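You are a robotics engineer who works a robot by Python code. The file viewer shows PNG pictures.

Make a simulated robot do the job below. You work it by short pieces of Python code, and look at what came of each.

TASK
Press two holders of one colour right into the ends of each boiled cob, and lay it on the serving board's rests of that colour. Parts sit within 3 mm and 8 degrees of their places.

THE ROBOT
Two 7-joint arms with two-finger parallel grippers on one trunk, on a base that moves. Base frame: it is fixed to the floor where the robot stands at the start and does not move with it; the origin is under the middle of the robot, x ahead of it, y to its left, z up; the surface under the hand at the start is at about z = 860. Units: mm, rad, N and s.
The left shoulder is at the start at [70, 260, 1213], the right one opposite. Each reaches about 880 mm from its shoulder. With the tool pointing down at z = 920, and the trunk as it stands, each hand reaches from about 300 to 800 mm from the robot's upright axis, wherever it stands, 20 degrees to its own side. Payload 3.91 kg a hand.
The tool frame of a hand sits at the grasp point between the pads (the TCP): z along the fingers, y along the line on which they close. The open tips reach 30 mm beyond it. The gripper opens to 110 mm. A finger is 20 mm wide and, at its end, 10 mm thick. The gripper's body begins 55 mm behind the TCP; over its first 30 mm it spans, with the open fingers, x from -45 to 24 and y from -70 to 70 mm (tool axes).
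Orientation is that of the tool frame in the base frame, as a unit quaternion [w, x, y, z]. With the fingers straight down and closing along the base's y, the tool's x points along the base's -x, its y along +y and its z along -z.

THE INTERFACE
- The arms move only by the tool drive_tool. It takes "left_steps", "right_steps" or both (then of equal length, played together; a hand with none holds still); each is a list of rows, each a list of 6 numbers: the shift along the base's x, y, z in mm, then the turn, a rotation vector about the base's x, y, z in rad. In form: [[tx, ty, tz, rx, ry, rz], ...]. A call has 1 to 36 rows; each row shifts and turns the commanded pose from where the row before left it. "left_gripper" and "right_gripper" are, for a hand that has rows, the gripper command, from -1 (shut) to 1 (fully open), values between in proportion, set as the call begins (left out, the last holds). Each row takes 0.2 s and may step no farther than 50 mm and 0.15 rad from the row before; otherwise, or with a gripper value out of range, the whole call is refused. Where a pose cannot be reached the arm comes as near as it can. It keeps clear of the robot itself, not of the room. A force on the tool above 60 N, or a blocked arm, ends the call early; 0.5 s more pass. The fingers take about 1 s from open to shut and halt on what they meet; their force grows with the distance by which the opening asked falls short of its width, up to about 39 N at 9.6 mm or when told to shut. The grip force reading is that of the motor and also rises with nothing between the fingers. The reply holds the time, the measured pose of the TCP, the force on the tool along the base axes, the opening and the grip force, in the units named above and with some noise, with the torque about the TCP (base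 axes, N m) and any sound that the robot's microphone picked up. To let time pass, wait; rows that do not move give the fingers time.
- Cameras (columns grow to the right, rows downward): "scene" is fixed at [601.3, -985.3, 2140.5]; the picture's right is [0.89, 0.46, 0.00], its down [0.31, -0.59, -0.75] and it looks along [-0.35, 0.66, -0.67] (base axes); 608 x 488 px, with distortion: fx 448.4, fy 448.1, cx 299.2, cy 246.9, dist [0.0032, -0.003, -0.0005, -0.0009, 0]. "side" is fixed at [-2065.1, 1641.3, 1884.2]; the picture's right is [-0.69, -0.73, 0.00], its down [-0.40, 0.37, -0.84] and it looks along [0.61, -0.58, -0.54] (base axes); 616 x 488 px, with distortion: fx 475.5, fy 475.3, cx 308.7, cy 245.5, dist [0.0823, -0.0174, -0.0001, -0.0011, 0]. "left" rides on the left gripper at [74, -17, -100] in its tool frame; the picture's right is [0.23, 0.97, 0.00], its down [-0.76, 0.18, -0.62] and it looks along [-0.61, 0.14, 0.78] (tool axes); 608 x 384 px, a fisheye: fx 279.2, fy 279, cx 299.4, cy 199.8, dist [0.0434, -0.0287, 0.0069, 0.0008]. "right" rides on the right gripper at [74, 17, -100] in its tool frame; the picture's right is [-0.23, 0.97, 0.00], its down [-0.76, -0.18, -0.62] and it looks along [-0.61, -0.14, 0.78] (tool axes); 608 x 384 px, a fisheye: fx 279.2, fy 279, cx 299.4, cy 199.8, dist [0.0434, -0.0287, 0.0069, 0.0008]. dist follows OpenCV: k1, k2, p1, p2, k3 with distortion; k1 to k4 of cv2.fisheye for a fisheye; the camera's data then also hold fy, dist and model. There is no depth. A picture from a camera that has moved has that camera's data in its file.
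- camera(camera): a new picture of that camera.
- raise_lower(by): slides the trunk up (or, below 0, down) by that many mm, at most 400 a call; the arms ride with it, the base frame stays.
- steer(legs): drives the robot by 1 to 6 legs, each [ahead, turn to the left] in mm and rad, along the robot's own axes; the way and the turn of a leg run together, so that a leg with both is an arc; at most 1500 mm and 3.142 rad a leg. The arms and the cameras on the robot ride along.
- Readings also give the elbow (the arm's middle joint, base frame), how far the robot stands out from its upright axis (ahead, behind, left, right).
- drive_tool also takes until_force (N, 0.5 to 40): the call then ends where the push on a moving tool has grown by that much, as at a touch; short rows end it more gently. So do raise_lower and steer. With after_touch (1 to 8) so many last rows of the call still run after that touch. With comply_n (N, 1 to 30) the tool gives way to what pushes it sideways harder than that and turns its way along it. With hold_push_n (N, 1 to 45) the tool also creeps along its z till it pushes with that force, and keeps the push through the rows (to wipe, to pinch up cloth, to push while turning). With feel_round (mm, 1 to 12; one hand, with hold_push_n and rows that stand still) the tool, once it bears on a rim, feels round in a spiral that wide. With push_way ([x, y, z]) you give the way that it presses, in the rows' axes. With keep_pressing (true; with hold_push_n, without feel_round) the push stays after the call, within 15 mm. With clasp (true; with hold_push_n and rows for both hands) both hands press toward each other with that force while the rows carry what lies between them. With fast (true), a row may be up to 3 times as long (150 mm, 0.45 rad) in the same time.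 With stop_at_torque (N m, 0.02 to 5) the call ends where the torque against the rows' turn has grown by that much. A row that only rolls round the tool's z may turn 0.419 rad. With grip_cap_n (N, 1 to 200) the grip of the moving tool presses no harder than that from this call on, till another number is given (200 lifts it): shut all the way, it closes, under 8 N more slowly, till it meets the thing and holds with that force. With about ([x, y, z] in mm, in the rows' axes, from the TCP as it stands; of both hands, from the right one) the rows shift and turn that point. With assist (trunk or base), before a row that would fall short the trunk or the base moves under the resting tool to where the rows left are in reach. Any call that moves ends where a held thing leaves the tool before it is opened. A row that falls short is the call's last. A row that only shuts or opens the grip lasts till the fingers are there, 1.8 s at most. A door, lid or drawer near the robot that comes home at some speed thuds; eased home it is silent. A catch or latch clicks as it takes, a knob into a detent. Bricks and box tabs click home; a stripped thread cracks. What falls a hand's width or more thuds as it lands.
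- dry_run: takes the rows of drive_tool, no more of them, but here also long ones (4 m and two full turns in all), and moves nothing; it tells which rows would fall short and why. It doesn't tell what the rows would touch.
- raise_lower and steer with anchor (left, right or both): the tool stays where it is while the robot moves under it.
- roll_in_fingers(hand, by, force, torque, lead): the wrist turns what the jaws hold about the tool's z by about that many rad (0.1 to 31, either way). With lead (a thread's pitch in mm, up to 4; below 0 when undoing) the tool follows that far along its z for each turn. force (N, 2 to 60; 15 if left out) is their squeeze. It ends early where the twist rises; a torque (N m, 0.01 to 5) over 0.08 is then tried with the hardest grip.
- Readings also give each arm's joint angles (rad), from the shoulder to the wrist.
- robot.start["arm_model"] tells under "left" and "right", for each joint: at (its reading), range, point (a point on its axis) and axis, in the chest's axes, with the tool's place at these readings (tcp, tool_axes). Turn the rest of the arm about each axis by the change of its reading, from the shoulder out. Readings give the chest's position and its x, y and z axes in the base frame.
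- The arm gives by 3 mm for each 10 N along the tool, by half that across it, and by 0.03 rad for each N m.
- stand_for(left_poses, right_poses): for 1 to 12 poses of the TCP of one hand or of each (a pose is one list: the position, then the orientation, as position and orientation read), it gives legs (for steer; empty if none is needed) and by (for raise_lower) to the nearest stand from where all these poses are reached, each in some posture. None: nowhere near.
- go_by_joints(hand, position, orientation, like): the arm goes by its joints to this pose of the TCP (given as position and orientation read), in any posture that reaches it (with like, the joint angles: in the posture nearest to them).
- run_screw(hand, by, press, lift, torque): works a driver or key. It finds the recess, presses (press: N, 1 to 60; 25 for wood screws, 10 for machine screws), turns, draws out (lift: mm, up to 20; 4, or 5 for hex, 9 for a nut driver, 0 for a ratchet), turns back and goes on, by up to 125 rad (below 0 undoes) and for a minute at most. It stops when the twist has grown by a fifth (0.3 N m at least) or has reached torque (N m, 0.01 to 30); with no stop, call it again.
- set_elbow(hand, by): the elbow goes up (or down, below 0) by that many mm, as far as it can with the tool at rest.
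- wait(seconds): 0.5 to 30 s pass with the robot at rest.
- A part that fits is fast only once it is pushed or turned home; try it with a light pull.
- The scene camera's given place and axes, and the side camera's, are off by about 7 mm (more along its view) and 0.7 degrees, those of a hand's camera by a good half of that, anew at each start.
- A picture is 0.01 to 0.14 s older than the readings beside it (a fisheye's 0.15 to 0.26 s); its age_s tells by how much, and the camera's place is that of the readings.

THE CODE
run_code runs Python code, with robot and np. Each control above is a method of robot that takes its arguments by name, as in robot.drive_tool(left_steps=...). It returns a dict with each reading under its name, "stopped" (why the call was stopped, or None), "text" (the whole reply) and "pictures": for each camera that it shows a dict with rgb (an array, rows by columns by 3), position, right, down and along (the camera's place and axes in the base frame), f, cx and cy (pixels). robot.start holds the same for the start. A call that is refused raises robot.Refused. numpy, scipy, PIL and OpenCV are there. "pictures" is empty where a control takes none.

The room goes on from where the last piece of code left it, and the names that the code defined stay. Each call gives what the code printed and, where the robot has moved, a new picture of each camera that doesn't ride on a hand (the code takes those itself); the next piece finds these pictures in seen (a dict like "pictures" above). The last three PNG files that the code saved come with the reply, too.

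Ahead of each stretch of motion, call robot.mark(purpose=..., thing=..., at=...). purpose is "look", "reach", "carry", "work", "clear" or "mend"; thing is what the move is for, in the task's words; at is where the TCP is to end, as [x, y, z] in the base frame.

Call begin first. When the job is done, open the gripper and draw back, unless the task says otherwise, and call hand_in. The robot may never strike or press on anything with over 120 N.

Request:
begin()

```text
The code runs in /workdir/runs/start0.
t: 0.0
left_position: [356.8, 522.7, 1077.8]
left_orientation: [0.0, 0.0, 1.0, 0.0]
left_ft_force: [-0.1, 0.0, 0.1]
left_torque: [-0.03, 0.0, 0.03]
left_grip_width: 110.1
left_grasp_force: 0.1
left_joint angles: [-0.15, 2.093, 0.099, 2.094, -1.237, 0.407, 2.231]
left_elbow: [130.4, 589.0, 1397.2]
right_position: [560.4, -396.8, 1119.8]
right_orientation: [0.0, 0.0, 1.0, 0.0]
right_ft_force: [0.5, -0.6, -1.2]
right_torque: [0.02, 0.01, -0.01]
right_grip_width: 110.2
right_grasp_force: 0.0
right_joint angles: [2.208, 0.672, -2.178, 1.449, -1.459, 0.501, 2.225]
right_elbow: [331.1, -476.9, 1385.9]
trunk travel left (down, up): [-723.0, 217.0]
robot x, y, heading: [1.2, 1.9, -0.0]
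stands out: [615.0, 284.0, 670.0, 559.0]
chest position: [-0.2, -0.6, 1213.7]
chest axes: [[1.0, 0.0, -0.0001], [0.0, 1.0, -0.0001], [0.0001, 0.0001, 1.0]]
at 0 s; pictures: scene, side
```

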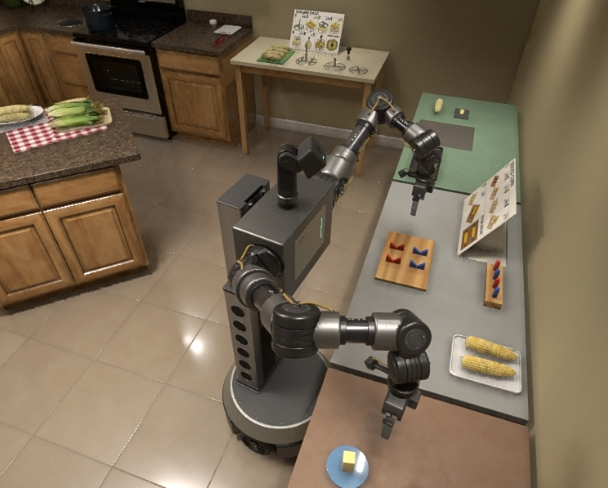

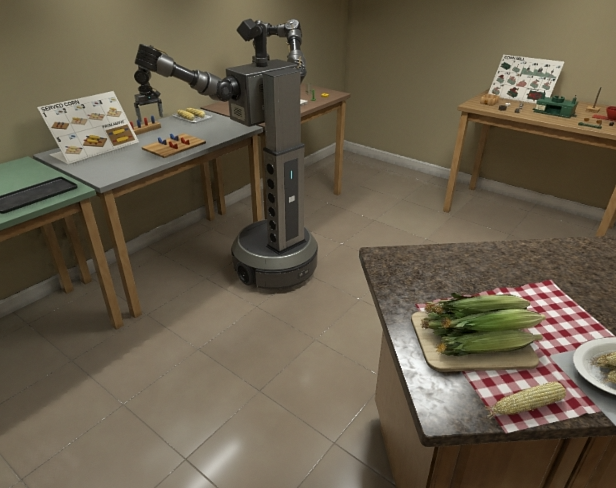

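```python
import numpy as np, cv2
from PIL import Image
print(robot.start.keys())
print(robot.start["arm_model"])
P={}
for c in ['scene','side','left','right']:
    r=robot.camera(camera=c)
    P[c]=r['pictures'][c]
    print(c,{k:v for k,v in P[c].items() if k!='rgb'})
def save(img,name,box=None,s=1):
    if box is not None:
        x0,y0,x1,y1=box; img=img[y0:y1,x0:x1]
    img=cv2.resize(np.ascontiguousarray(img),None,fx=s,fy=s,interpolation=cv2.INTER_CUBIC)
    Image.fromarray(img).save(name)
save(P['scene']['rgb'],'a.png',(350,140,560,420),4)
save(P['left']['rgb'],'b.png',None,2)
save(P['right']['rgb'],'c.png',None,2)
```

```text
dict_keys(['stopped', 'text', 't', 'left_position', 'left_orientation', 'left_ft_force', 'left_torque', 'left_grip_width', 'left_grasp_force', 'left_joint angles', 'left_elbow', 'right_position', 'right_orientation', 'right_ft_force', 'right_torque', 'right_grip_width', 'right_grasp_force', 'right_joint angles', 'right_elbow', 'trunk travel left (down, up)', 'robot x, y, heading', 'stands out', 'chest position', 'chest axes', 'pictures', 'arm_model'])
{'left': {'at': [-0.1494, 2.0923, 0.10018, 2.09492, -1.23744, 0.40631, 2.23088], 'range': [[-1.15192, 2.96706], [-0.40143, 2.56563], [-2.56563, 2.56563], [0.03491, 2.51327], [-1.46608, 1.46608], [-2.00713, 2.00713], [-3.00197, 3.00197]], 'point': [[69.8, 187.7, 0.1], [69.8, 260.1, 0.1], [78.2, 358.5, 56.0], [128.8, 586.6, 184.6], [337.9, 498.4, 127.2], [356.7, 522.6, 55.9], [356.7, 522.6, 0.9]], 'axis': [[0.0, -1.0, -0.0001], [0.9889, 0.0, -0.1487], [-0.0741, -0.8671, -0.4926], [-0.0293, 0.4957, -0.868], [-0.563, -0.7257, -0.3954], [-0.7901, 0.613, -0.0002], [-0.0003, -0.0001, 1.0]], 'slides': [False, False, False, False, False, False, False], 'tcp': [356.8, 522.6, -134.1], 'tool_axes': [[-1.0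, -0.0002, -0.0003], [-0.0002, 1.0, 0.0001], [0.0003, 0.0001, -1.0]]}, 'right': {'at': [2.20784, 0.67125, -2.17782, 1.44897, -1.45997, 0.50161, 2.22495], 'range': [[-1.15192, 2.96706], [-0.40143, 2.56563], [-2.56563, 2.56563], [0.03491, 2.51327], [-1.46608, 1.46608], [-2.00713, 2.00713], [-3.00197, 3.00197]], 'point': [[69.8, -187.9, 0.1], [69.8, -260.2, 0.1], [141.3, -330.8, 52.9], [331.2, -475.7, 171.6], [538.3, -366.6, 164.0], [561.0, -396.2, 96.1], [561.0, -396.2, 41.1]], 'axis': [[0.0, -1.0, -0.0001], [0.595, 0.0001, -0.8037], [0.6294, -0.622, 0.4659], [-0.2035, 0.4466, 0.8713], [0.5335, -0.6956, 0.4812], [0.7934, 0.6088, 0.0003], [0.0004, -0.0001, -1.0]], 'slides': [False, False, False, False, False, False, False], 'tcp': [561.1, -396.2, -93.9], 'tool_axes': [[-1.0, -0.0003, -0.0004], [-0.0003, 1.0, -0.0001], [0.0004, -0.0001, -1.0]]}}
scene {'position': array([ 601.3, -985.3, 2140.5]), 'right': array([0.8859, 0.4638, 0.    ]), 'down': array([ 0.3088, -0.5898, -0.7462]), 'along': array([-0.3461,  0.6611, -0.6657]), 'f': 448.4, 'cx': 299.2, 'cy': 246.9, 'fy': 448.1, 'dist': array([ 0.0032, -0.003 , -0.0005, -0.0009,  0.    ]), 'model': 'radial', 'age_s': 0.078}
side {'position': array([-2065.1,  1641.3,  1884.2]), 'right': array([-0.6866, -0.727 ,  0.    ]), 'down': array([-0.3957,  0.3737, -0.8389]), 'along': array([ 0.6099, -0.576 , -0.5442]), 'f': 475.5, 'cx': 308.7, 'cy': 245.5, 'fy': 475.3, 'dist': array([ 0.0823, -0.0174, -0.0001, -0.0011,  0.    ]), 'model': 'radial', 'age_s': 0.053}
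left {'position': array([ 283.3,  506.2, 1180.1]), 'right': array([-2.268e-01,  9.739e-01,  8.000e-04]), 'down': array([0.7623, 0.177 , 0.6225]), 'along': array([ 0.6061,  0.1419, -0.7826]), 'f': 279.2, 'cx': 299.4, 'cy': 199.8, 'fy': 279.0, 'dist': array([ 0.0434, -0.0287,  0.0069,  0.0008]), 'model': 'fisheye', 'age_s': 0.219}
right {'position': array([ 488.3, -379.8, 1219.3]), 'right': array([ 2.276e-01,  9.737e-01, -5.000e-04]), 'down': array([ 0.761 , -0.1775,  0.6239]), 'along': array([ 0.6076, -0.1424, -0.7814]), 'f': 279.2, 'cx': 299.4, 'cy': 199.8, 'fy': 279.0, 'dist': array([ 0.0434, -0.0287,  0.0069,  0.0008]), 'model': 'fisheye', 'age_s': 0.204}
at 0 s; pictures: a.png, b.png, c.png
```

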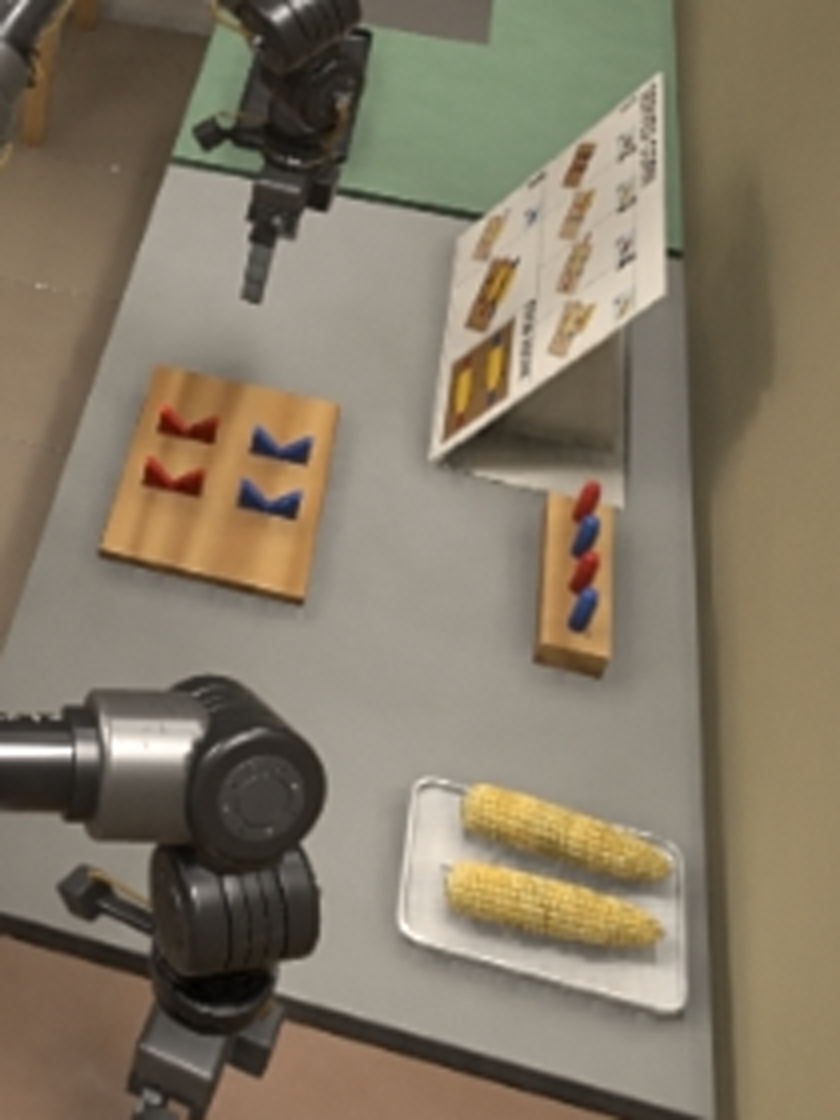

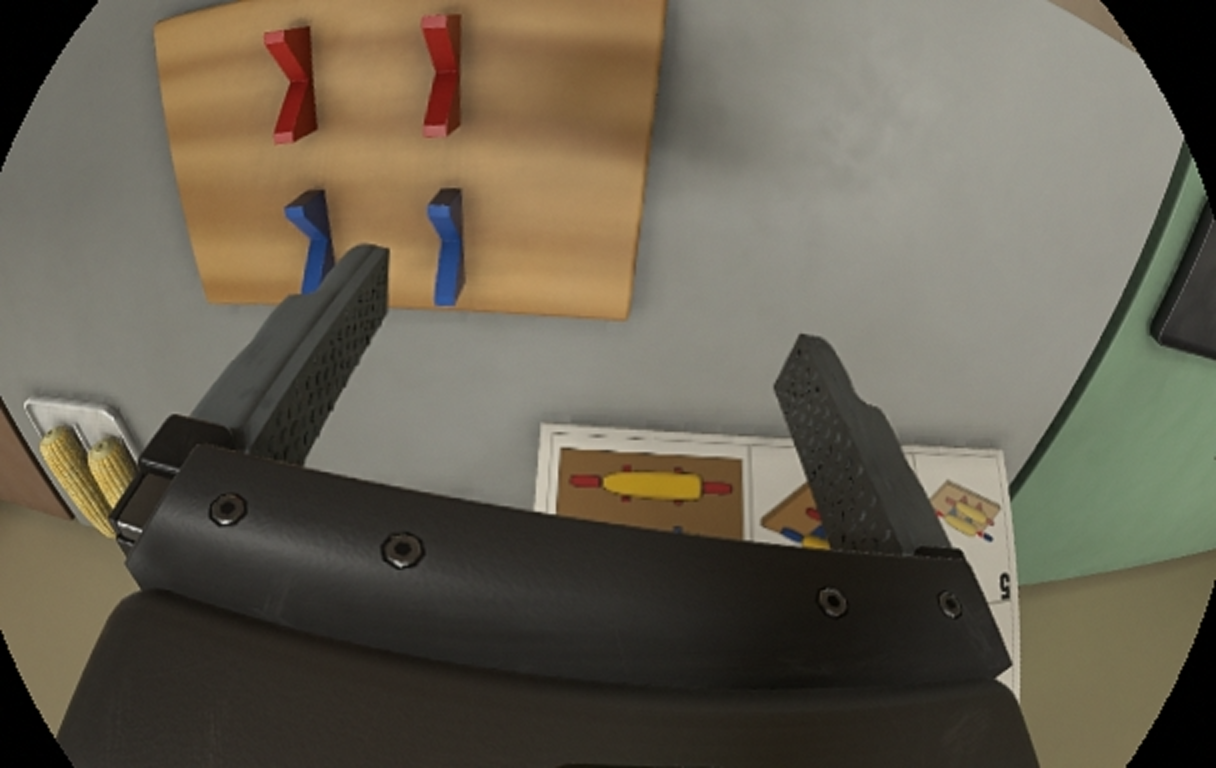

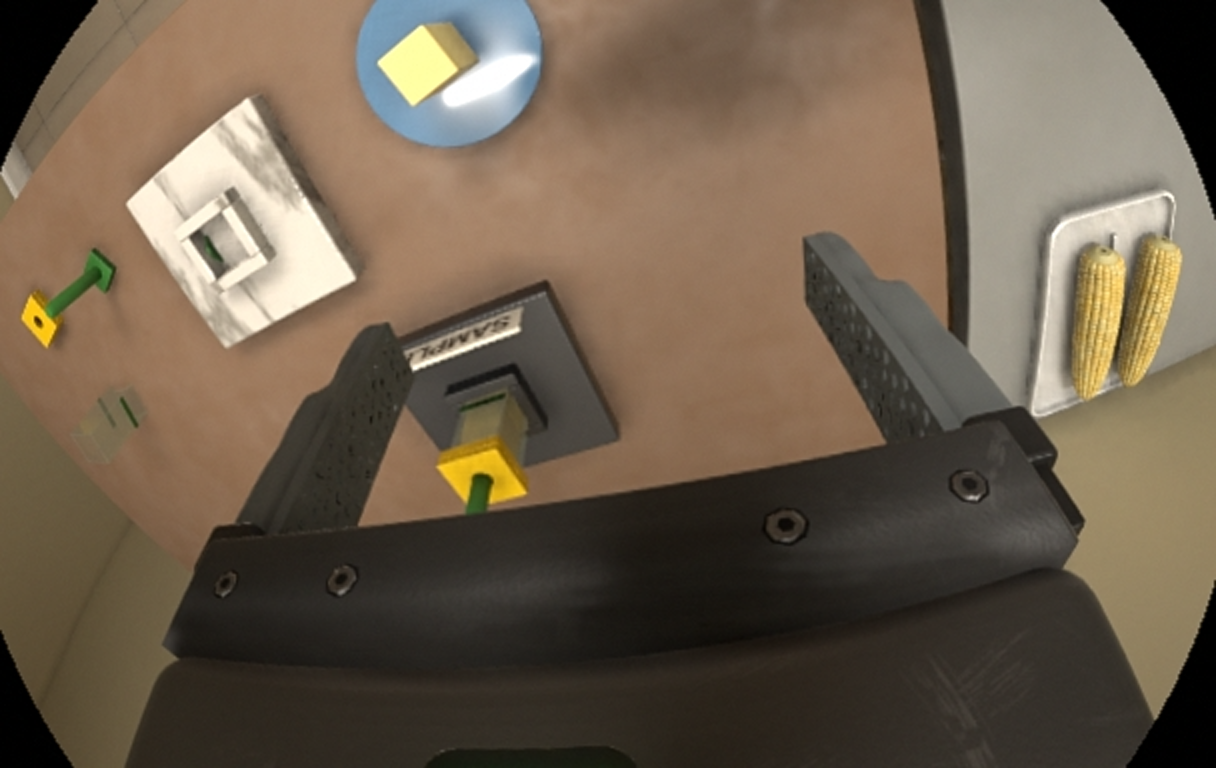

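```python
def Kof(p): return np.array([[p['f'],0,p['cx']],[0,p.get('fy',p['f']),p['cy']],[0,0,1.]])
def Rof(p):
    R=np.array([p['right'],p['down'],p['along']],float)
    u,s,vt=np.linalg.svd(R); return u@vt
def ray(p,uv):
    uv=np.array(uv,float).reshape(-1,1,2)
    if p['model']=='fisheye':
        n=cv2.fisheye.undistortPoints(uv,Kof(p),np.array(p['dist'],float))
    else:
        n=cv2.undistortPoints(uv,Kof(p),np.array(p['dist'],float))
    n=n.reshape(-1,2); d=np.c_[n,np.ones(len(n))]@Rof(p)
    d/=np.linalg.norm(d,axis=1,keepdims=True)
    return d if len(d)>1 else d[0]
def onz(p,uv,z):
    d=np.atleast_2d(ray(p,uv)); o=np.array(p['position'])
    r=o+d*((z-o[2])/d[:,2])[:,None]
    return r if len(r)>1 else r[0]
def proj(p,X):
    X=np.atleast_2d(np.array(X,float)); c=(X-p['position'])@Rof(p).T
    if p['model']=='fisheye':
        r=np.hypot(c[:,0],c[:,1]); th=np.arctan2(r,c[:,2]); k=p['dist']
        td=th*(1+k[0]*th**2+k[1]*th**4+k[2]*th**6+k[3]*th**8)
        s=td/np.maximum(r,1e-9)
        uv=np.c_[p['f']*c[:,0]*s+p['cx'],p['fy']*c[:,1]*s+p['cy']]
    else:
        uv=cv2.projectPoints(c,np.zeros(3),np.zeros(3),Kof(p),np.array(p['dist'],float))[0].reshape(-1,2)
    return uv if len(uv)>1 else uv[0]
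def tri(obs):
    A=np.zeros((3,3));b=np.zeros(3)
    for p,uv in obs:
        d=ray(p,uv); M=np.eye(3)-np.outer(d,d); A+=M;b+=M@p['position']
    X=np.linalg.solve(A,b)
    return X,[float(np.linalg.norm(np.cross(X-p['position'],ray(p,uv)))) for p,uv in obs]
def avgpic(c,n=8):
    ps=[robot.camera(camera=c)['pictures'][c] for i in range(n)]
    p=dict(ps[-1]); p['rgb']=np.mean([q['rgb'].astype(float) for q in ps],0).round().astype(np.uint8)
    for k in ['position','right','down','along']: p[k]=np.mean([q[k] for q in ps],0)
    return p
S0=avgpic('scene'); D0=avgpic('side'); L0=avgpic('left'); R0=avgpic('right')
save(D0['rgb'],'a.png',(25,80,225,180),7)
# card rectified from scene
src=np.float32([[350+662/4,140+72/4],[350+665/4,140+295/4],[350+430/4,140+461/4],[350+457/4,140+238/4]])
H=cv2.getPerspectiveTransform(src,np.float32([[0,0],[1000,0],[1000,750],[0,750]]))
Image.fromarray(cv2.warpPerspective(S0['rgb'],H,(1000,750),flags=cv2.INTER_CUBIC)).save('b.png')
save(S0['rgb'],'c.png',(440,250,540,400),8)
```

```text
at 0 s; pictures: a.png, b.png, c.png
```

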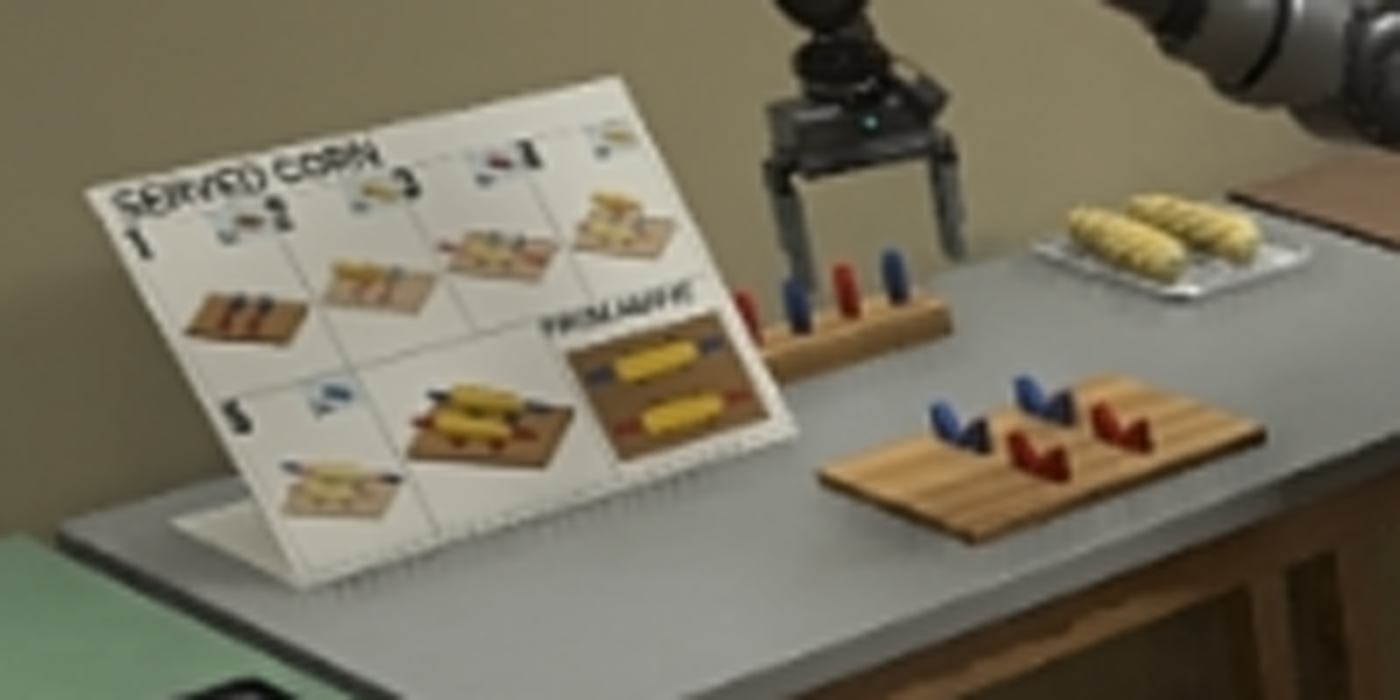

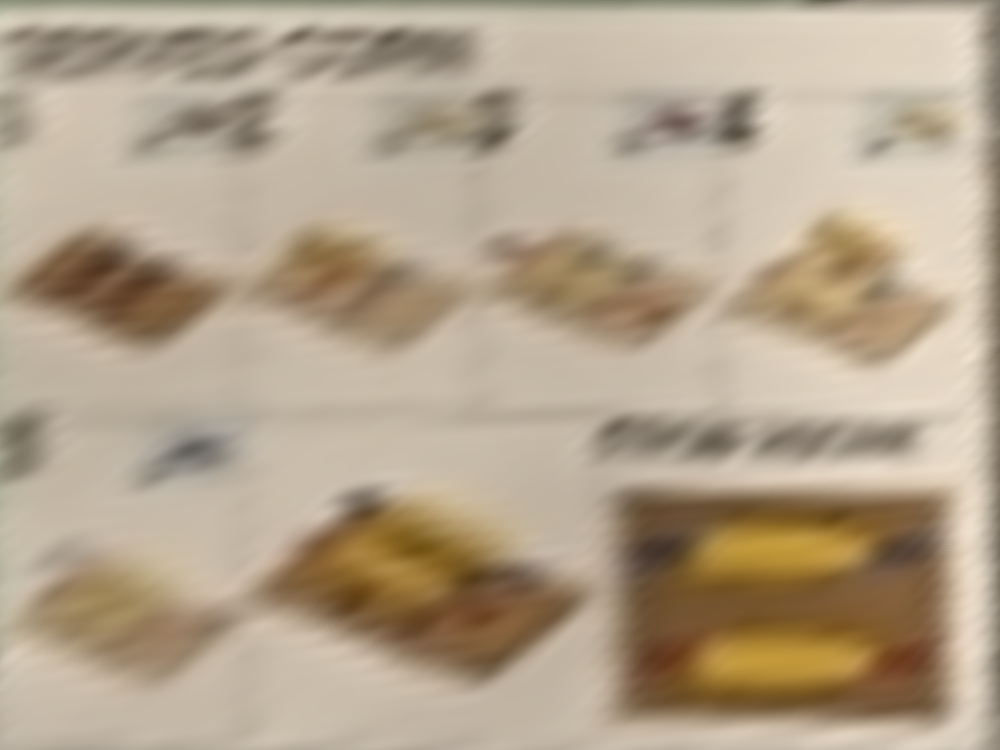

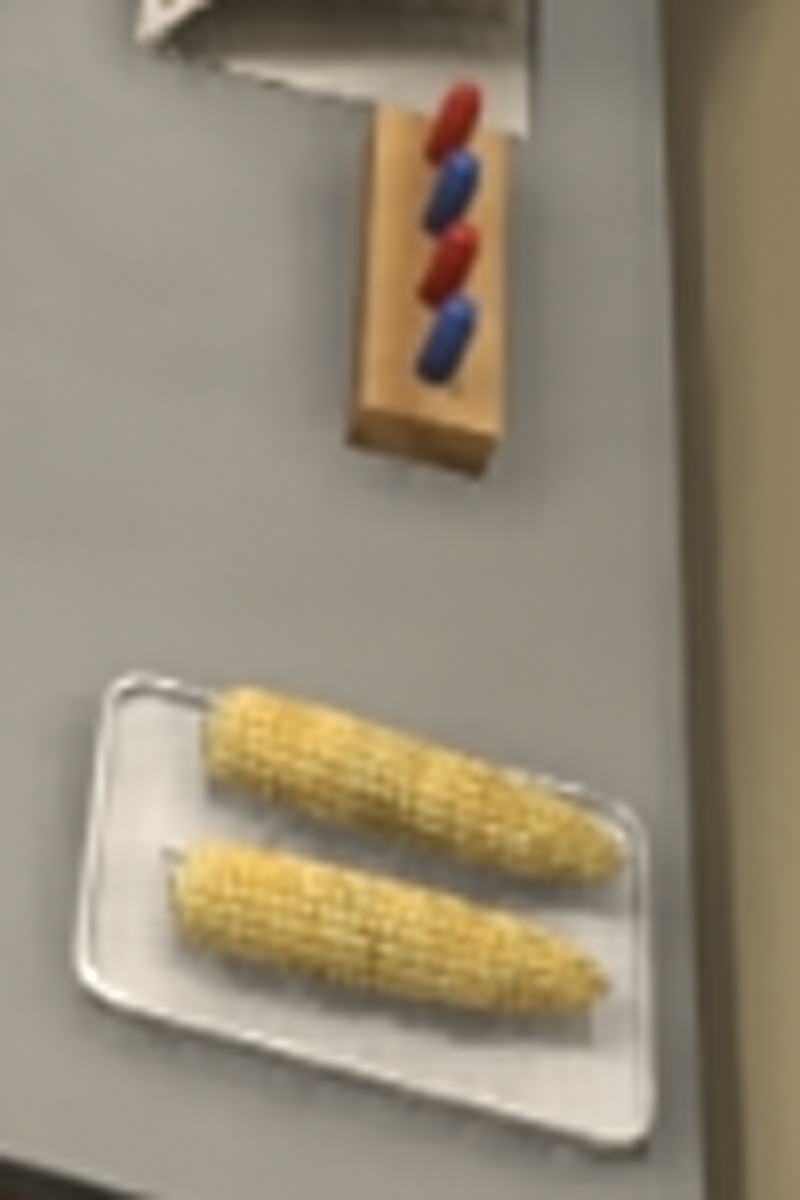

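```python
np.set_printoptions(precision=2,suppress=True,linewidth=160)
def top(p,z,xr,yr,s=2,grid=50):
    # picture: up = +x, left = +y
    xs=np.arange(xr[1],xr[0],-1/s); ys=np.arange(yr[1],yr[0],-1/s)
    X,Y=np.meshgrid(xs,ys,indexing='ij')
    uv=proj(p,np.c_[X.ravel(),Y.ravel(),np.full(X.size,z)]).reshape(X.shape+(2,)).astype(np.float32)
    im=cv2.remap(p['rgb'],uv[...,0],uv[...,1],cv2.INTER_CUBIC)
    if grid:
        ov=im.copy()
        for x in range(int(np.ceil(xr[0]/grid))*grid,int(xr[1])+1,grid):
            r=int(round((xr[1]-x)*s)); cv2.line(ov,(0,r),(im.shape[1],r),(0,255,255),1); cv2.putText(im,str(x),(2,r-2),0,0.45,(255,255,255),1);cv2.putText(ov,str(x),(2,r-2),0,0.45,(255,255,255),1)
        for y in range(int(np.ceil(yr[0]/grid))*grid,int(yr[1])+1,grid):
            c=int(round((yr[1]-y)*s)); cv2.line(ov,(c,0),(c,im.shape[0]),(0,255,255),1); cv2.putText(im,str(y),(c+2,12),0,0.45,(255,255,255),1);cv2.putText(ov,str(y),(c+2,12),0,0.45,(255,255,255),1)
        im=cv2.addWeighted(im,0.7,ov,0.3,0)
    return im
def sc(u,v): return (440+(u+.5)/8-.5,250+(v+.5)/8-.5)
def sd(u,v): return (25+(u+.5)/7-.5,80+(v+.5)/7-.5)
for a,b in [((461,300),(892,252)),((463,226),(843,265)),((465,154),(795,280)),((468,84),(743,294))]:
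    print('holder top',tri([(S0,sc(*a)),(D0,sd(*b))]))
print('block corner',tri([(S0,sc(362,405)),(D0,sd(951,305))]),tri([(S0,sc(347,443)),(D0,sd(952,333))]))
print('cob butt',tri([(S0,sc(207,735)),(D0,sd(1175,263)),(R0,(1163/2,240/2))]),tri([(S0,sc(175,890)),(D0,sd(1250,243)),(R0,(1104/2,249/2))]))
print('cob tip',tri([(S0,sc(624,858)),(R0,(1130/2,386/2))]),tri([(S0,sc(608,985)),(R0,(1087/2,399/2))]))
Image.fromarray(top(S0,865,(150,900),(-250,800),1.2)).save('a.png')
Image.fromarray(top(L0,875,(180,560),(200,620),2.5)).save('b.png')
Image.fromarray(top(R0,890,(500,850),(-150,200),3)).save('c.png')
```

```text
holder top (array([718.69, 337.97, 943.88]), [3.578712458898448, 3.578712458898053])
holder top (array([711.63, 387.11, 944.33]), [3.208031309842441, 3.2080313098422852])
holder top (array([703.86, 435.9 , 944.25]), [4.084413607057336, 4.08441360705737])
holder top (array([696.82, 485.9 , 944.83]), [4.149405690432508, 4.149405690432293])
block corner (array([694.93, 303.86, 894.78]), [2.8505097893271785, 2.850509789327213]) (array([696.13, 305.79, 868.57]), [1.1820629397467548, 1.1820629397469005])
cob butt (array([678.28,  85.79, 889.56]), [6.212476656229347, 1.6231914117634083, 6.142242069666896]) (array([682.44,   2.13, 889.17]), [5.581803529874373, 1.2394563726865806, 5.377652974598854])
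cob tip (array([838.79,  90.92, 902.62]), [5.303867772886318, 5.303867772886489]) (array([840.95,  25.26, 903.01]), [5.309326408779442, 5.309326408779626])
at 0 s; pictures: a.png, b.png, c.png
```

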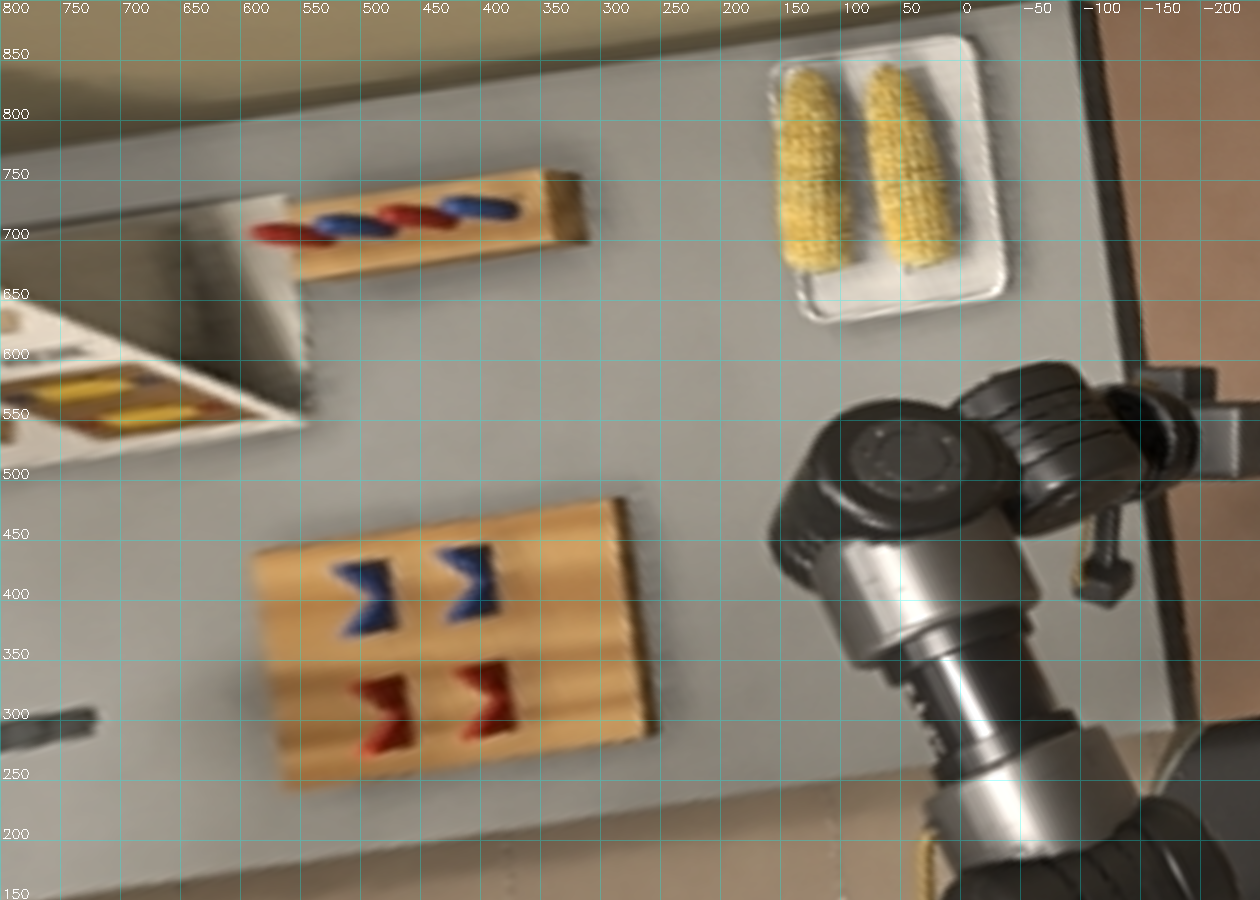

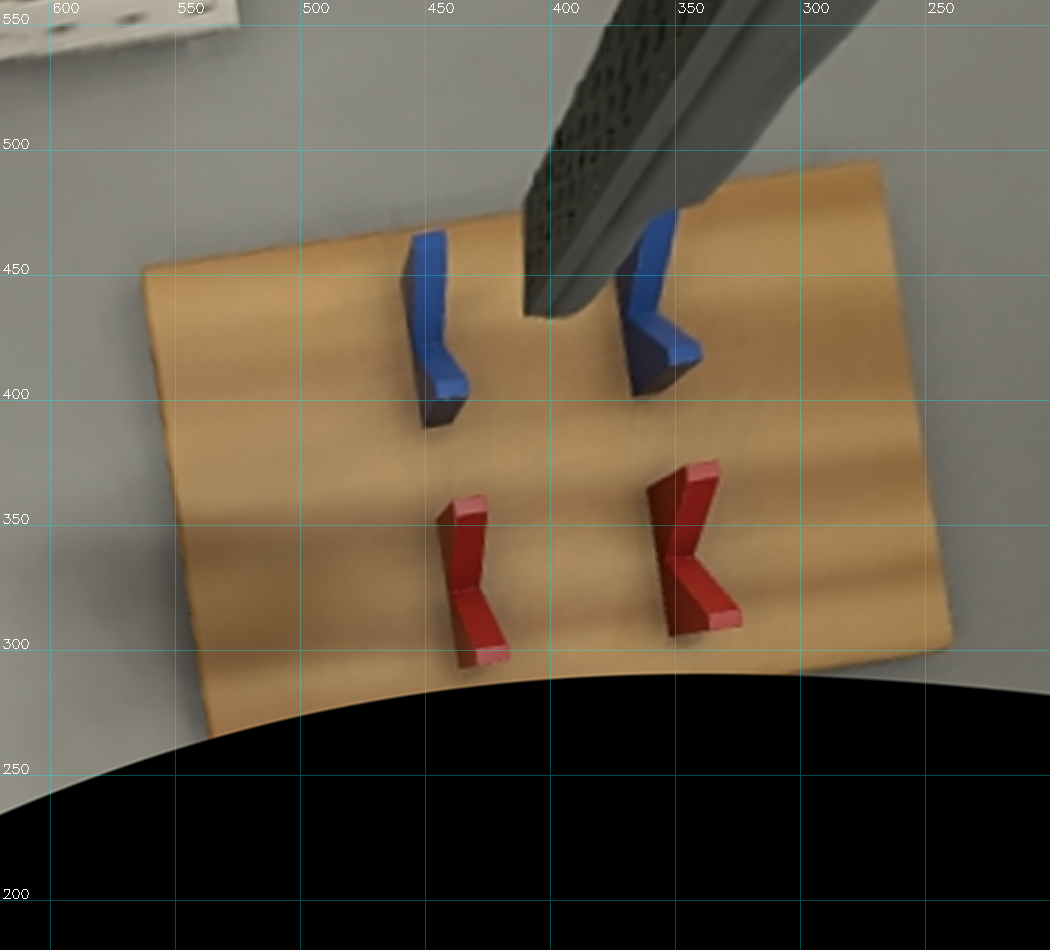

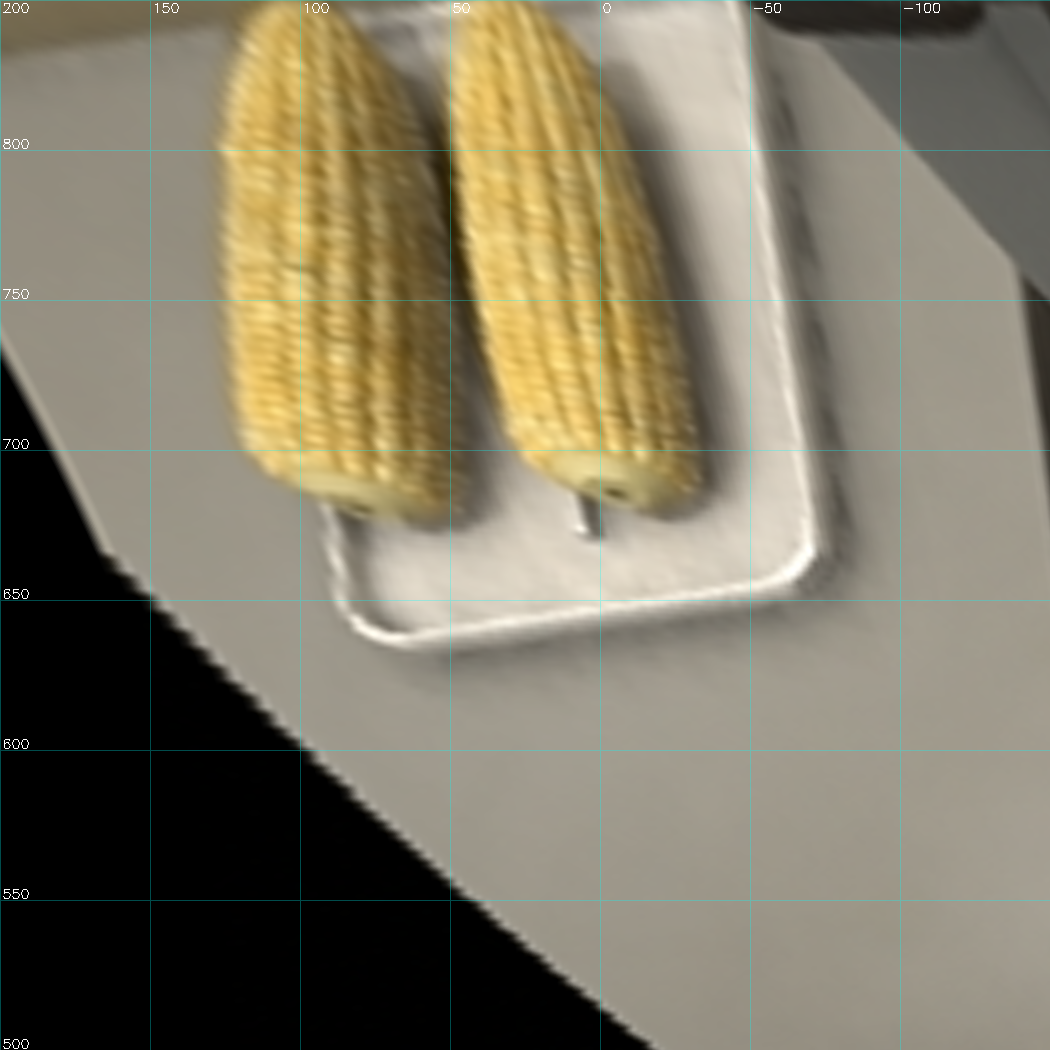

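```python
from scipy.spatial.transform import Rotation as Ro
from scipy.optimize import least_squares
AM=robot.start['arm_model']
def fk(hand,q,full=False):
    m=AM[hand]; R=np.eye(3); t=np.zeros(3); pts=[]
    for i in range(7):
        p=np.array(m['point'][i]); a=np.array(m['axis'][i]); a=a/np.linalg.norm(a)
        pts.append(R@p+t)
        Ri=cv2.Rodrigues(a*(q[i]-m['at'][i]))[0]
        t=R@(p-Ri@p)+t; R=R@Ri
    pos=R@np.array(m['tcp'])+t; Rt=R@np.array(m['tool_axes']).T
    return (pos,Rt,np.array(pts)) if full else (pos,Rt)
save(D0['rgb'],'a.png',(150,0,370,310),4)
save(S0['rgb'],'b.png',(190,130,400,488),3)
save(L0['rgb'],'c.png',(265,205,385,275),9)
def s4(u,v): return (350+(u+.5)/4-.5,140+(v+.5)/4-.5)
print('card top right',tri([(S0,s4(665,295)),(D0,sd(617,73))]))
print('card top left',tri([(S0,s4(662,72)),(D0,sd(84,190))]))
print('card bot right',tri([(S0,s4(430,461)),(D0,sd(800,437)),(L0,(541/2,423/2))]))
for h in ['left','right']:
    print(fk(h,[0,0,0,0,0,0,0],True))
```

```text
card top right (array([ 698.12,  544.86, 1134.34]), [1.7685288113381024, 1.7685288113381263])
card top left (array([ 638.08,  959.83, 1134.57]), [1.8825365721729332, 1.882536572172877])
card bot right (array([547.96, 526.76, 873.81]), [4.128699284197671, 5.515303399514959, 2.7400351497368995])
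(array([  70.1 ,  260.14, -877.89]), array([[-1., -0.,  0.],
       [-0.,  1., -0.],
       [-0., -0., -1.]]), array([[  69.8 ,  187.7 ,    0.1 ],
       [  69.8 ,  260.1 ,    0.1 ],
       [  69.81,  260.09, -113.38],
       [ 100.93,  260.14, -378.26],
       [  69.95,  260.17, -610.29],
       [  70.01,  260.17, -687.89],
       [  70.03,  260.16, -742.89]]))
(array([  69.87, -259.99, -877.98]), array([[-1., -0.,  0.],
       [-0.,  1.,  0.],
       [-0.,  0., -1.]]), array([[  69.8 , -187.9 ,    0.1 ],
       [  69.81, -260.2 ,    0.09],
       [  69.73, -260.18, -113.42],
       [ 100.68, -260.19, -378.35],
       [  69.78, -260.1 , -610.51],
       [  69.76, -260.06, -687.98],
       [  69.8 , -260.03, -742.98]]))
at 0 s; pictures: a.png, b.png, c.png
```

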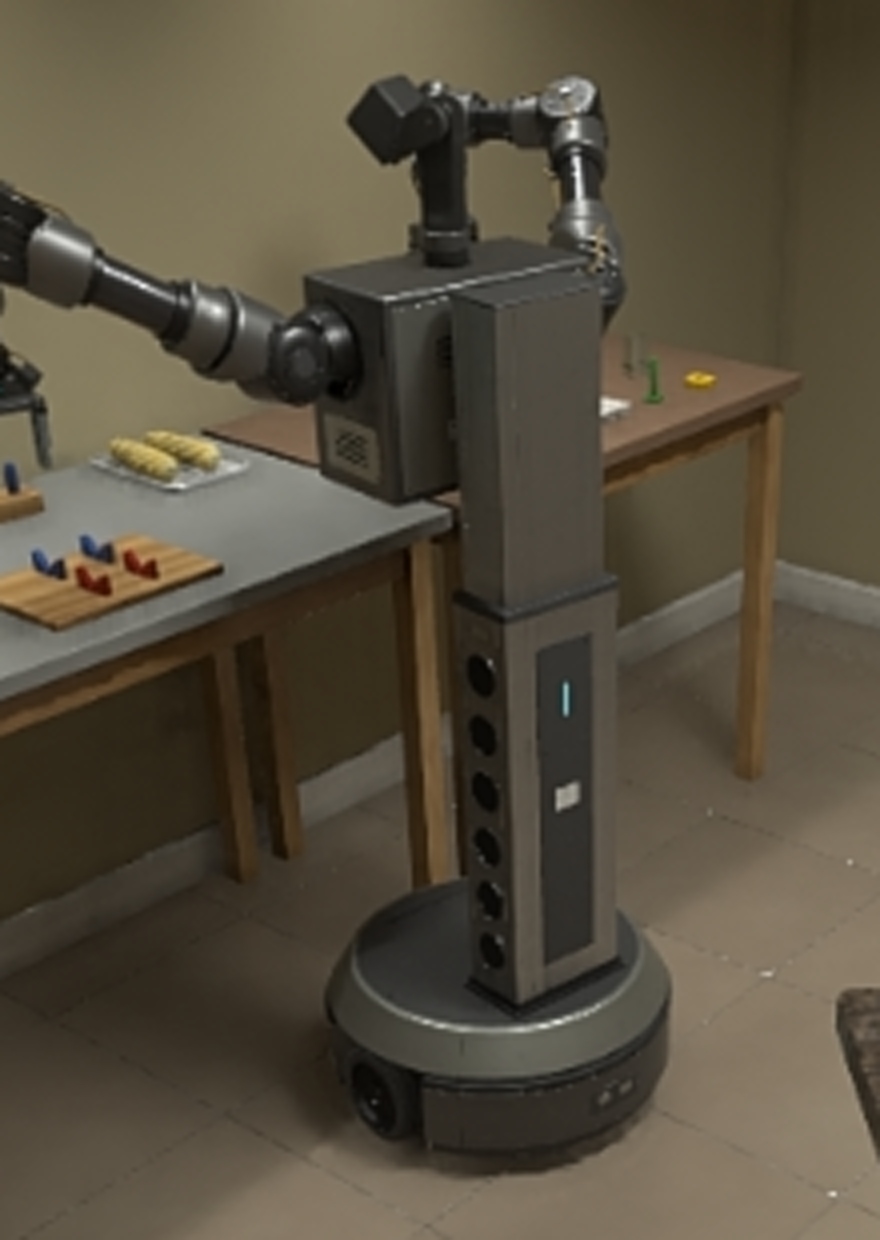

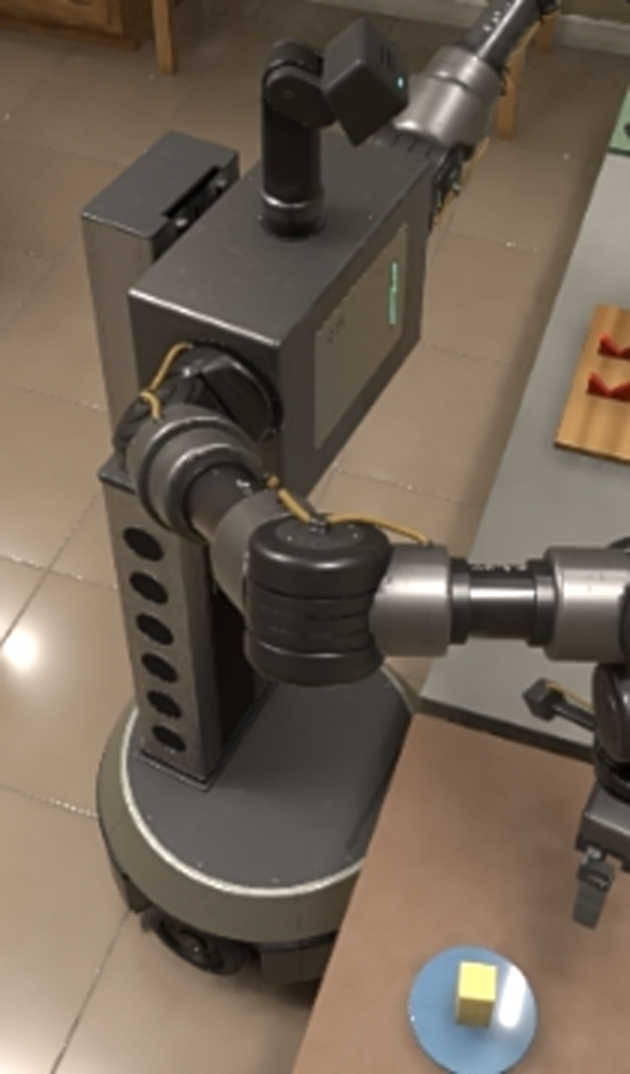

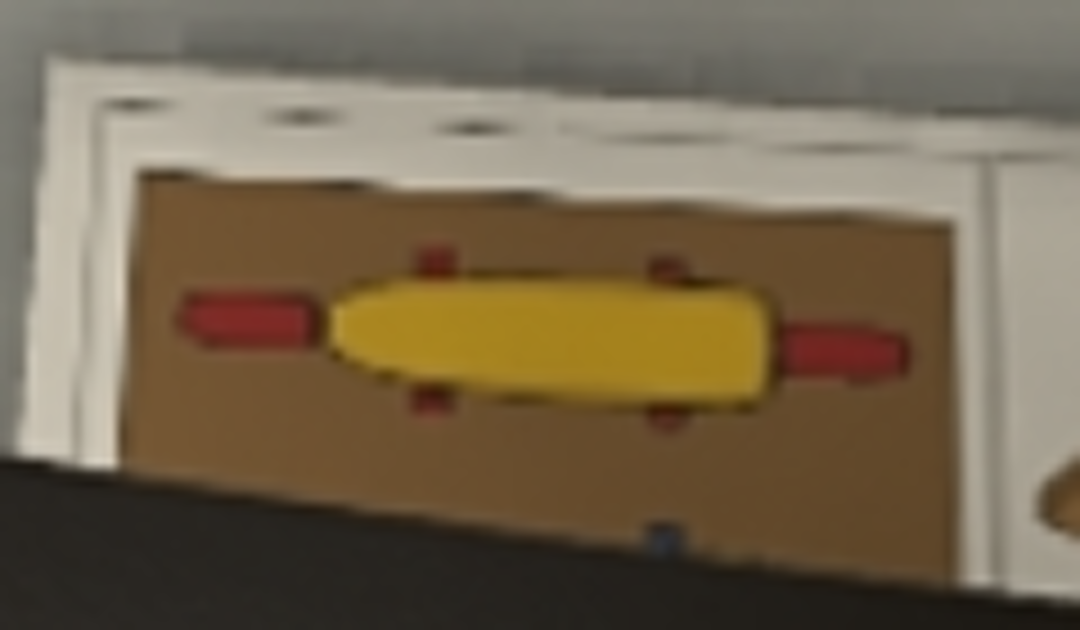

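```python
def d4(u,v): return (150+(u+.5)/4-.5,(v+.5)/4-.5)
def s3(u,v): return (190+(u+.5)/3-.5,130+(v+.5)/3-.5)
th=np.radians(8.3); U=np.array([np.cos(th),np.sin(th),0]); V=np.array([-np.sin(th),np.cos(th),0]); Z=np.array([0,0,1.])
for n,uv in [('grey back foot',(243,882)),('brown back foot',(288,859)),('brown front right foot',(752,780))]:
    X=onz(D0,d4(*uv),0); print(n,X,X@U,X@V)
for uv in [(400,600),(420,600),(437,600),(414,870),(432,870),(447,870)]:
    d=ray(D0,d4(*uv)); o=D0['position']
    for u0 in [290,310,330]:
        t=(u0-o@U)/(d@U); X=o+t*d; print(uv,u0,X,round(X@V),end=' | ')
    print()
print('table corner',tri([(D0,d4(453,512)),(S0,s3(420,695))]))
print('chest top front left',tri([(D0,d4(305,275)),(S0,s3(425,165))]))
print('chest bottom front left',tri([(D0,d4(323,472)),(S0,s3(420,342))]))
print('chest top back right',tri([(D0,d4(603,262)),(S0,s3(131,290))]))
print(onz(S0,s3(278,343),1310))
for uv in [(125,780),(200,875),(280,893),(350,878)]: 
    print([np.hypot(*onz(S0,s3(*uv),z)[:2]).round() for z in (200,250,300)])
for uv in [(97,800),(150,890),(250,935),(320,930)]: 
    print([np.hypot(*onz(S0,s3(*uv),z)[:2]).round() for z in (150,200,250)])
```

```text
grey back foot [847.3  -41.35   0.  ] 832.4560222863287 -163.23428904326207
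brown back foot [ 864.14 -159.19    0.  ] 832.1131671750682 -282.26638191325617
brown front right foot [  465.46 -1095.15     0.  ] 302.4920186925962 -1150.8712289720586
(400, 600) 290 [304.17 -76.1  734.  ] -119 | (400, 600) 310 [326.77 -92.48 723.03] -139 | (400, 600) 330 [ 349.38 -108.87  712.05] -158 | 
(420, 600) 290 [ 310.63 -120.39  720.23] -164 | (420, 600) 310 [ 333.3  -137.19  709.12] -184 | (420, 600) 330 [ 355.96 -154.    698.02] -204 | 
(437, 600) 290 [ 316.25 -158.9   708.24] -203 | (437, 600) 310 [ 338.97 -176.07  697.03] -223 | (437, 600) 330 [ 361.68 -193.25  685.81] -243 | 
(414, 870) 290 [302.12 -62.04 244.62] -105 | (414, 870) 310 [324.7  -78.29 228.98] -124 | (414, 870) 330 [347.28 -94.54 213.33] -144 | 
(432, 870) 290 [ 308.42 -105.2   225.25] -149 | (432, 870) 310 [ 331.06 -121.87  209.43] -168 | (432, 870) 330 [ 353.7  -138.53  193.6 ] -188 | 
(447, 870) 290 [ 313.78 -141.98  208.75] -186 | (447, 870) 310 [ 336.48 -158.99  192.77] -206 | (447, 870) 330 [ 359.17 -176.    176.79] -226 | 
table corner (array([ 289.41, -177.12,  858.68]), [3.534491251756274, 3.534491251756349])
chest top front left (array([ 112.71,  175.64, 1297.65]), [2.1865446777863244, 2.186544677786556])
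chest bottom front left (array([ 120.  ,  173.3 , 1039.92]), [2.558487317474764, 2.558487317474731])
chest top back right (array([ -64.79, -166.58, 1293.6 ]), [14.928037738622473, 14.928037738622477])
[ 122.   -171.68 1310.  ]
[np.float64(249.0), np.float64(243.0), np.float64(241.0)]
[np.float64(201.0), np.float64(220.0), np.float64(240.0)]
[np.float64(192.0), np.float64(216.0), np.float64(241.0)]
[np.float64(200.0), np.float64(221.0), np.float64(244.0)]
[np.float64(299.0), np.float64(292.0), np.float64(288.0)]
[np.float64(256.0), np.float64(267.0), np.float64(281.0)]
[np.float64(236.0), np.float64(258.0), np.float64(280.0)]
[np.float64(233.0), np.float64(256.0), np.float64(278.0)]
at 0 s; pictures: none, as the robot has not moved
```

```python
def unit(v): v=np.array(v,float); return v/np.linalg.norm(v)
def Rzx(z,x):
    z=unit(z); x=np.array(x,float); x=unit(x-z*(x@z)); return np.c_[x,np.cross(z,x),z]
def Rz(a): return Ro.from_rotvec([0,0,a]).as_matrix()
def quat(R): q=Ro.from_matrix(R).as_quat(); return [q[3],q[0],q[1],q[2]]
def Rq(q): return Ro.from_quat([q[1],q[2],q[3],q[0]]).as_matrix()
def hd(a): a=np.radians(a); return np.array([np.cos(a),np.sin(a),0])
def ik(hand,pos,R,q0,stand,w=0.02):
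    Rb=Rz(stand[2]); o=np.array([stand[0],stand[1],stand[3]])
    p=Rb.T@(np.array(pos)-o); Rl=Rb.T@R
    rg=np.array(AM[hand]['range']); mid=rg.mean(1); half=(rg[:,1]-rg[:,0])/2
    q0=np.clip(q0,rg[:,0]+1e-3,rg[:,1]-1e-3)
    def f(q):
        a,b=fk(hand,q)
        return np.r_[(a-p)/100,cv2.Rodrigues(b@Rl.T)[0].ravel()*2,w*(q-q0),0.006*((q-mid)/half)**5]
    s=least_squares(f,q0,bounds=(rg[:,0],rg[:,1]),max_nfev=30,xtol=1e-4,ftol=1e-4)
    e=f(s.x); el=Rb@fk(hand,s.x,True)[2][3]+o
    return s.x,np.linalg.norm(e[:3])*100,np.linalg.norm(e[3:6])/2,el
def track(hand,poses,q0,stand,names=None,n=5,verbose=True):
    Rb=Rz(stand[2]); o=np.array([stand[0],stand[1],stand[3]])
    p0,R0_=fk(hand,q0); p0=Rb@p0+o; R0_=Ro.from_matrix(Rb@R0_).as_matrix(); q=np.array(q0); out=[]
    for k,(p,R) in enumerate(poses):
        rv=Ro.from_matrix(R@R0_.T).as_rotvec(); worst=0
        for t in np.linspace(0,1,n+1)[1:]:
            q,ep,er,el=ik(hand,p0+(np.array(p)-p0)*t,Ro.from_rotvec(rv*t).as_matrix()@R0_,q,stand)
            worst=max(worst,ep+100*er)
        if verbose: print((names[k] if names else k),q,'err %.1f worst %.1f'%(ep+100*er,worst),'elbow',el.round())
        out.append(q); p0=np.array(p,float); R0_=R
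    return out
qR=robot.start['right_joint angles']; qL=robot.start['left_joint angles']
for stand in [(105,125,np.radians(22),1213),(115,150,np.radians(25),1213)]:
    print('stand',stand)
    A=np.array([600,260,1020.]); a=hd(65); side=np.cross(a,Z)
    poses=[((760,88,900),Rzx(-Z,hd(182))),(A,Rzx(a,-Z)),(A,Rzx(a,-side)),(A,Rzx(a,Z)),((330,393,925),Rzx(-Z,V)),((425,407,925),Rzx(-Z,V)),((762,13,900),Rzx(-Z,hd(188)))]
    track('right',poses,qR,stand,['pick','tip up','mid','butt up','red','blue','pick2'])
    zt=unit(-Z+0.18*V)
    poses=[((711,387,930),Rzx(-Z,-U)),(A+[0,0,150],Rzx(-Z,-U)),((697,486,930),Rzx(zt,-U)),((697,486,930),Rzx(zt,-V)),((718,338,930),Rzx(-Z,-U))]
    track('left',poses,qL,stand,['h2','ins','h4','h4 -V','h1'])
```

```text
stand (105, 125, np.float64(0.3839724354387525), 1213)
pick [ 1.73  0.48 -2.09  1.42 -1.15  0.21  2.86] err 0.0 worst 0.0 elbow [ 645. -101. 1253.]
tip up [ 0.93  0.71 -1.64  2.22  0.63 -0.55  0.74] err 0.0 worst 0.1 elbow [ 578. -206. 1028.]
mid [ 0.89  0.71 -1.58  2.22  0.58 -0.55  2.3 ] err 0.0 worst 0.0 elbow [ 571. -209. 1020.]
butt up [-0.06 -0.4   0.    2.21 -0.65 -0.66  3.  ] err 53.4 worst 53.4 elbow [222.  51. 863.]
red [ 0.27 -0.4  -1.04  1.81  0.07 -2.01  2.84] err 70.2 worst 70.2 elbow [301. 109. 892.]
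blue [ 0.45 -0.4  -0.88  1.64  0.18 -2.01  2.61] err 58.6 worst 68.4 elbow [356. 129. 916.]
pick2 [ 0.53  0.09  0.15  1.66 -0.   -2.01  0.07] err 51.9 worst 74.9 elbow [482. -45. 903.]
h2 [-1.15  2.57  0.92  1.87 -0.51  0.08  2.65] err 230.1 worst 230.1 elbow [ 290.  680. 1331.]
ins [-1.15  2.57  1.55  2.03 -0.93  0.3   3.  ] err 184.2 worst 208.5 elbow [ 288.  674. 1349.]
h4 [-1.15  2.57  0.89  1.78 -0.66  0.06  2.5 ] err 191.9 worst 191.9 elbow [ 290.  681. 1330.]
h4 -V [-1.15  2.57  0.91  1.58 -0.74  0.21  3.  ] err 267.0 worst 267.0 elbow [ 290.  680. 1330.]
h1 [-1.15  2.57  0.94  1.92 -0.48  0.07  2.7 ] err 260.3 worst 260.3 elbow [ 290.  680. 1331.]
stand (115, 150, np.float64(0.4363323129985824), 1213)
pick [ 1.76  0.64 -2.11  1.58 -1.14  0.15  2.9 ] err 0.0 worst 0.0 elbow [ 662. -107. 1258.]
tip up [ 0.76  0.83 -1.5   2.33  0.61 -0.54  0.64] err 0.0 worst 0.1 elbow [ 573. -208. 1012.]
mid [ 0.77  0.83 -1.51  2.33  0.62 -0.54  2.21] err 0.0 worst 0.0 elbow [ 574. -207. 1013.]
butt up [ 0.86  0.55 -1.84  2.51  1.47 -0.77  3.  ] err 48.7 worst 48.7 elbow [ 588. -106.  986.]
red [ 0.2  -0.31 -1.01  1.97  0.01 -2.01  2.9 ] err 79.3 worst 79.3 elbow [305. 108. 871.]
blue [ 0.33 -0.35 -0.79  1.82  0.   -2.01  2.71] err 71.7 worst 78.3 elbow [345. 135. 890.]
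pick2 [ 0.43  0.13  0.26  1.79  0.   -2.01  0.  ] err 60.0 worst 81.8 elbow [478. -29. 885.]
h2 [-1.15  2.57  0.95  1.94 -0.48  0.06  2.66] err 260.8 worst 260.8 elbow [ 271.  714. 1331.]
ins [-1.15  2.57  1.54  2.09 -0.83  0.27  3.  ] err 215.1 worst 240.1 elbow [ 269.  708. 1348.]
h4 [-1.15  2.57  0.92  1.84 -0.62  0.04  2.51] err 219.0 worst 219.0 elbow [ 271.  714. 1331.]
h4 -V [-1.15  2.57  0.87  1.72 -0.57  0.06  3.  ] err 281.8 worst 281.8 elbow [ 270.  715. 1329.]
h1 [-1.15  2.57  0.98  1.98 -0.45  0.04  2.7 ] err 292.4 worst 292.4 elbow [ 271.  713. 1332.]
at 0 s; pictures: none, as the robot has not moved
```

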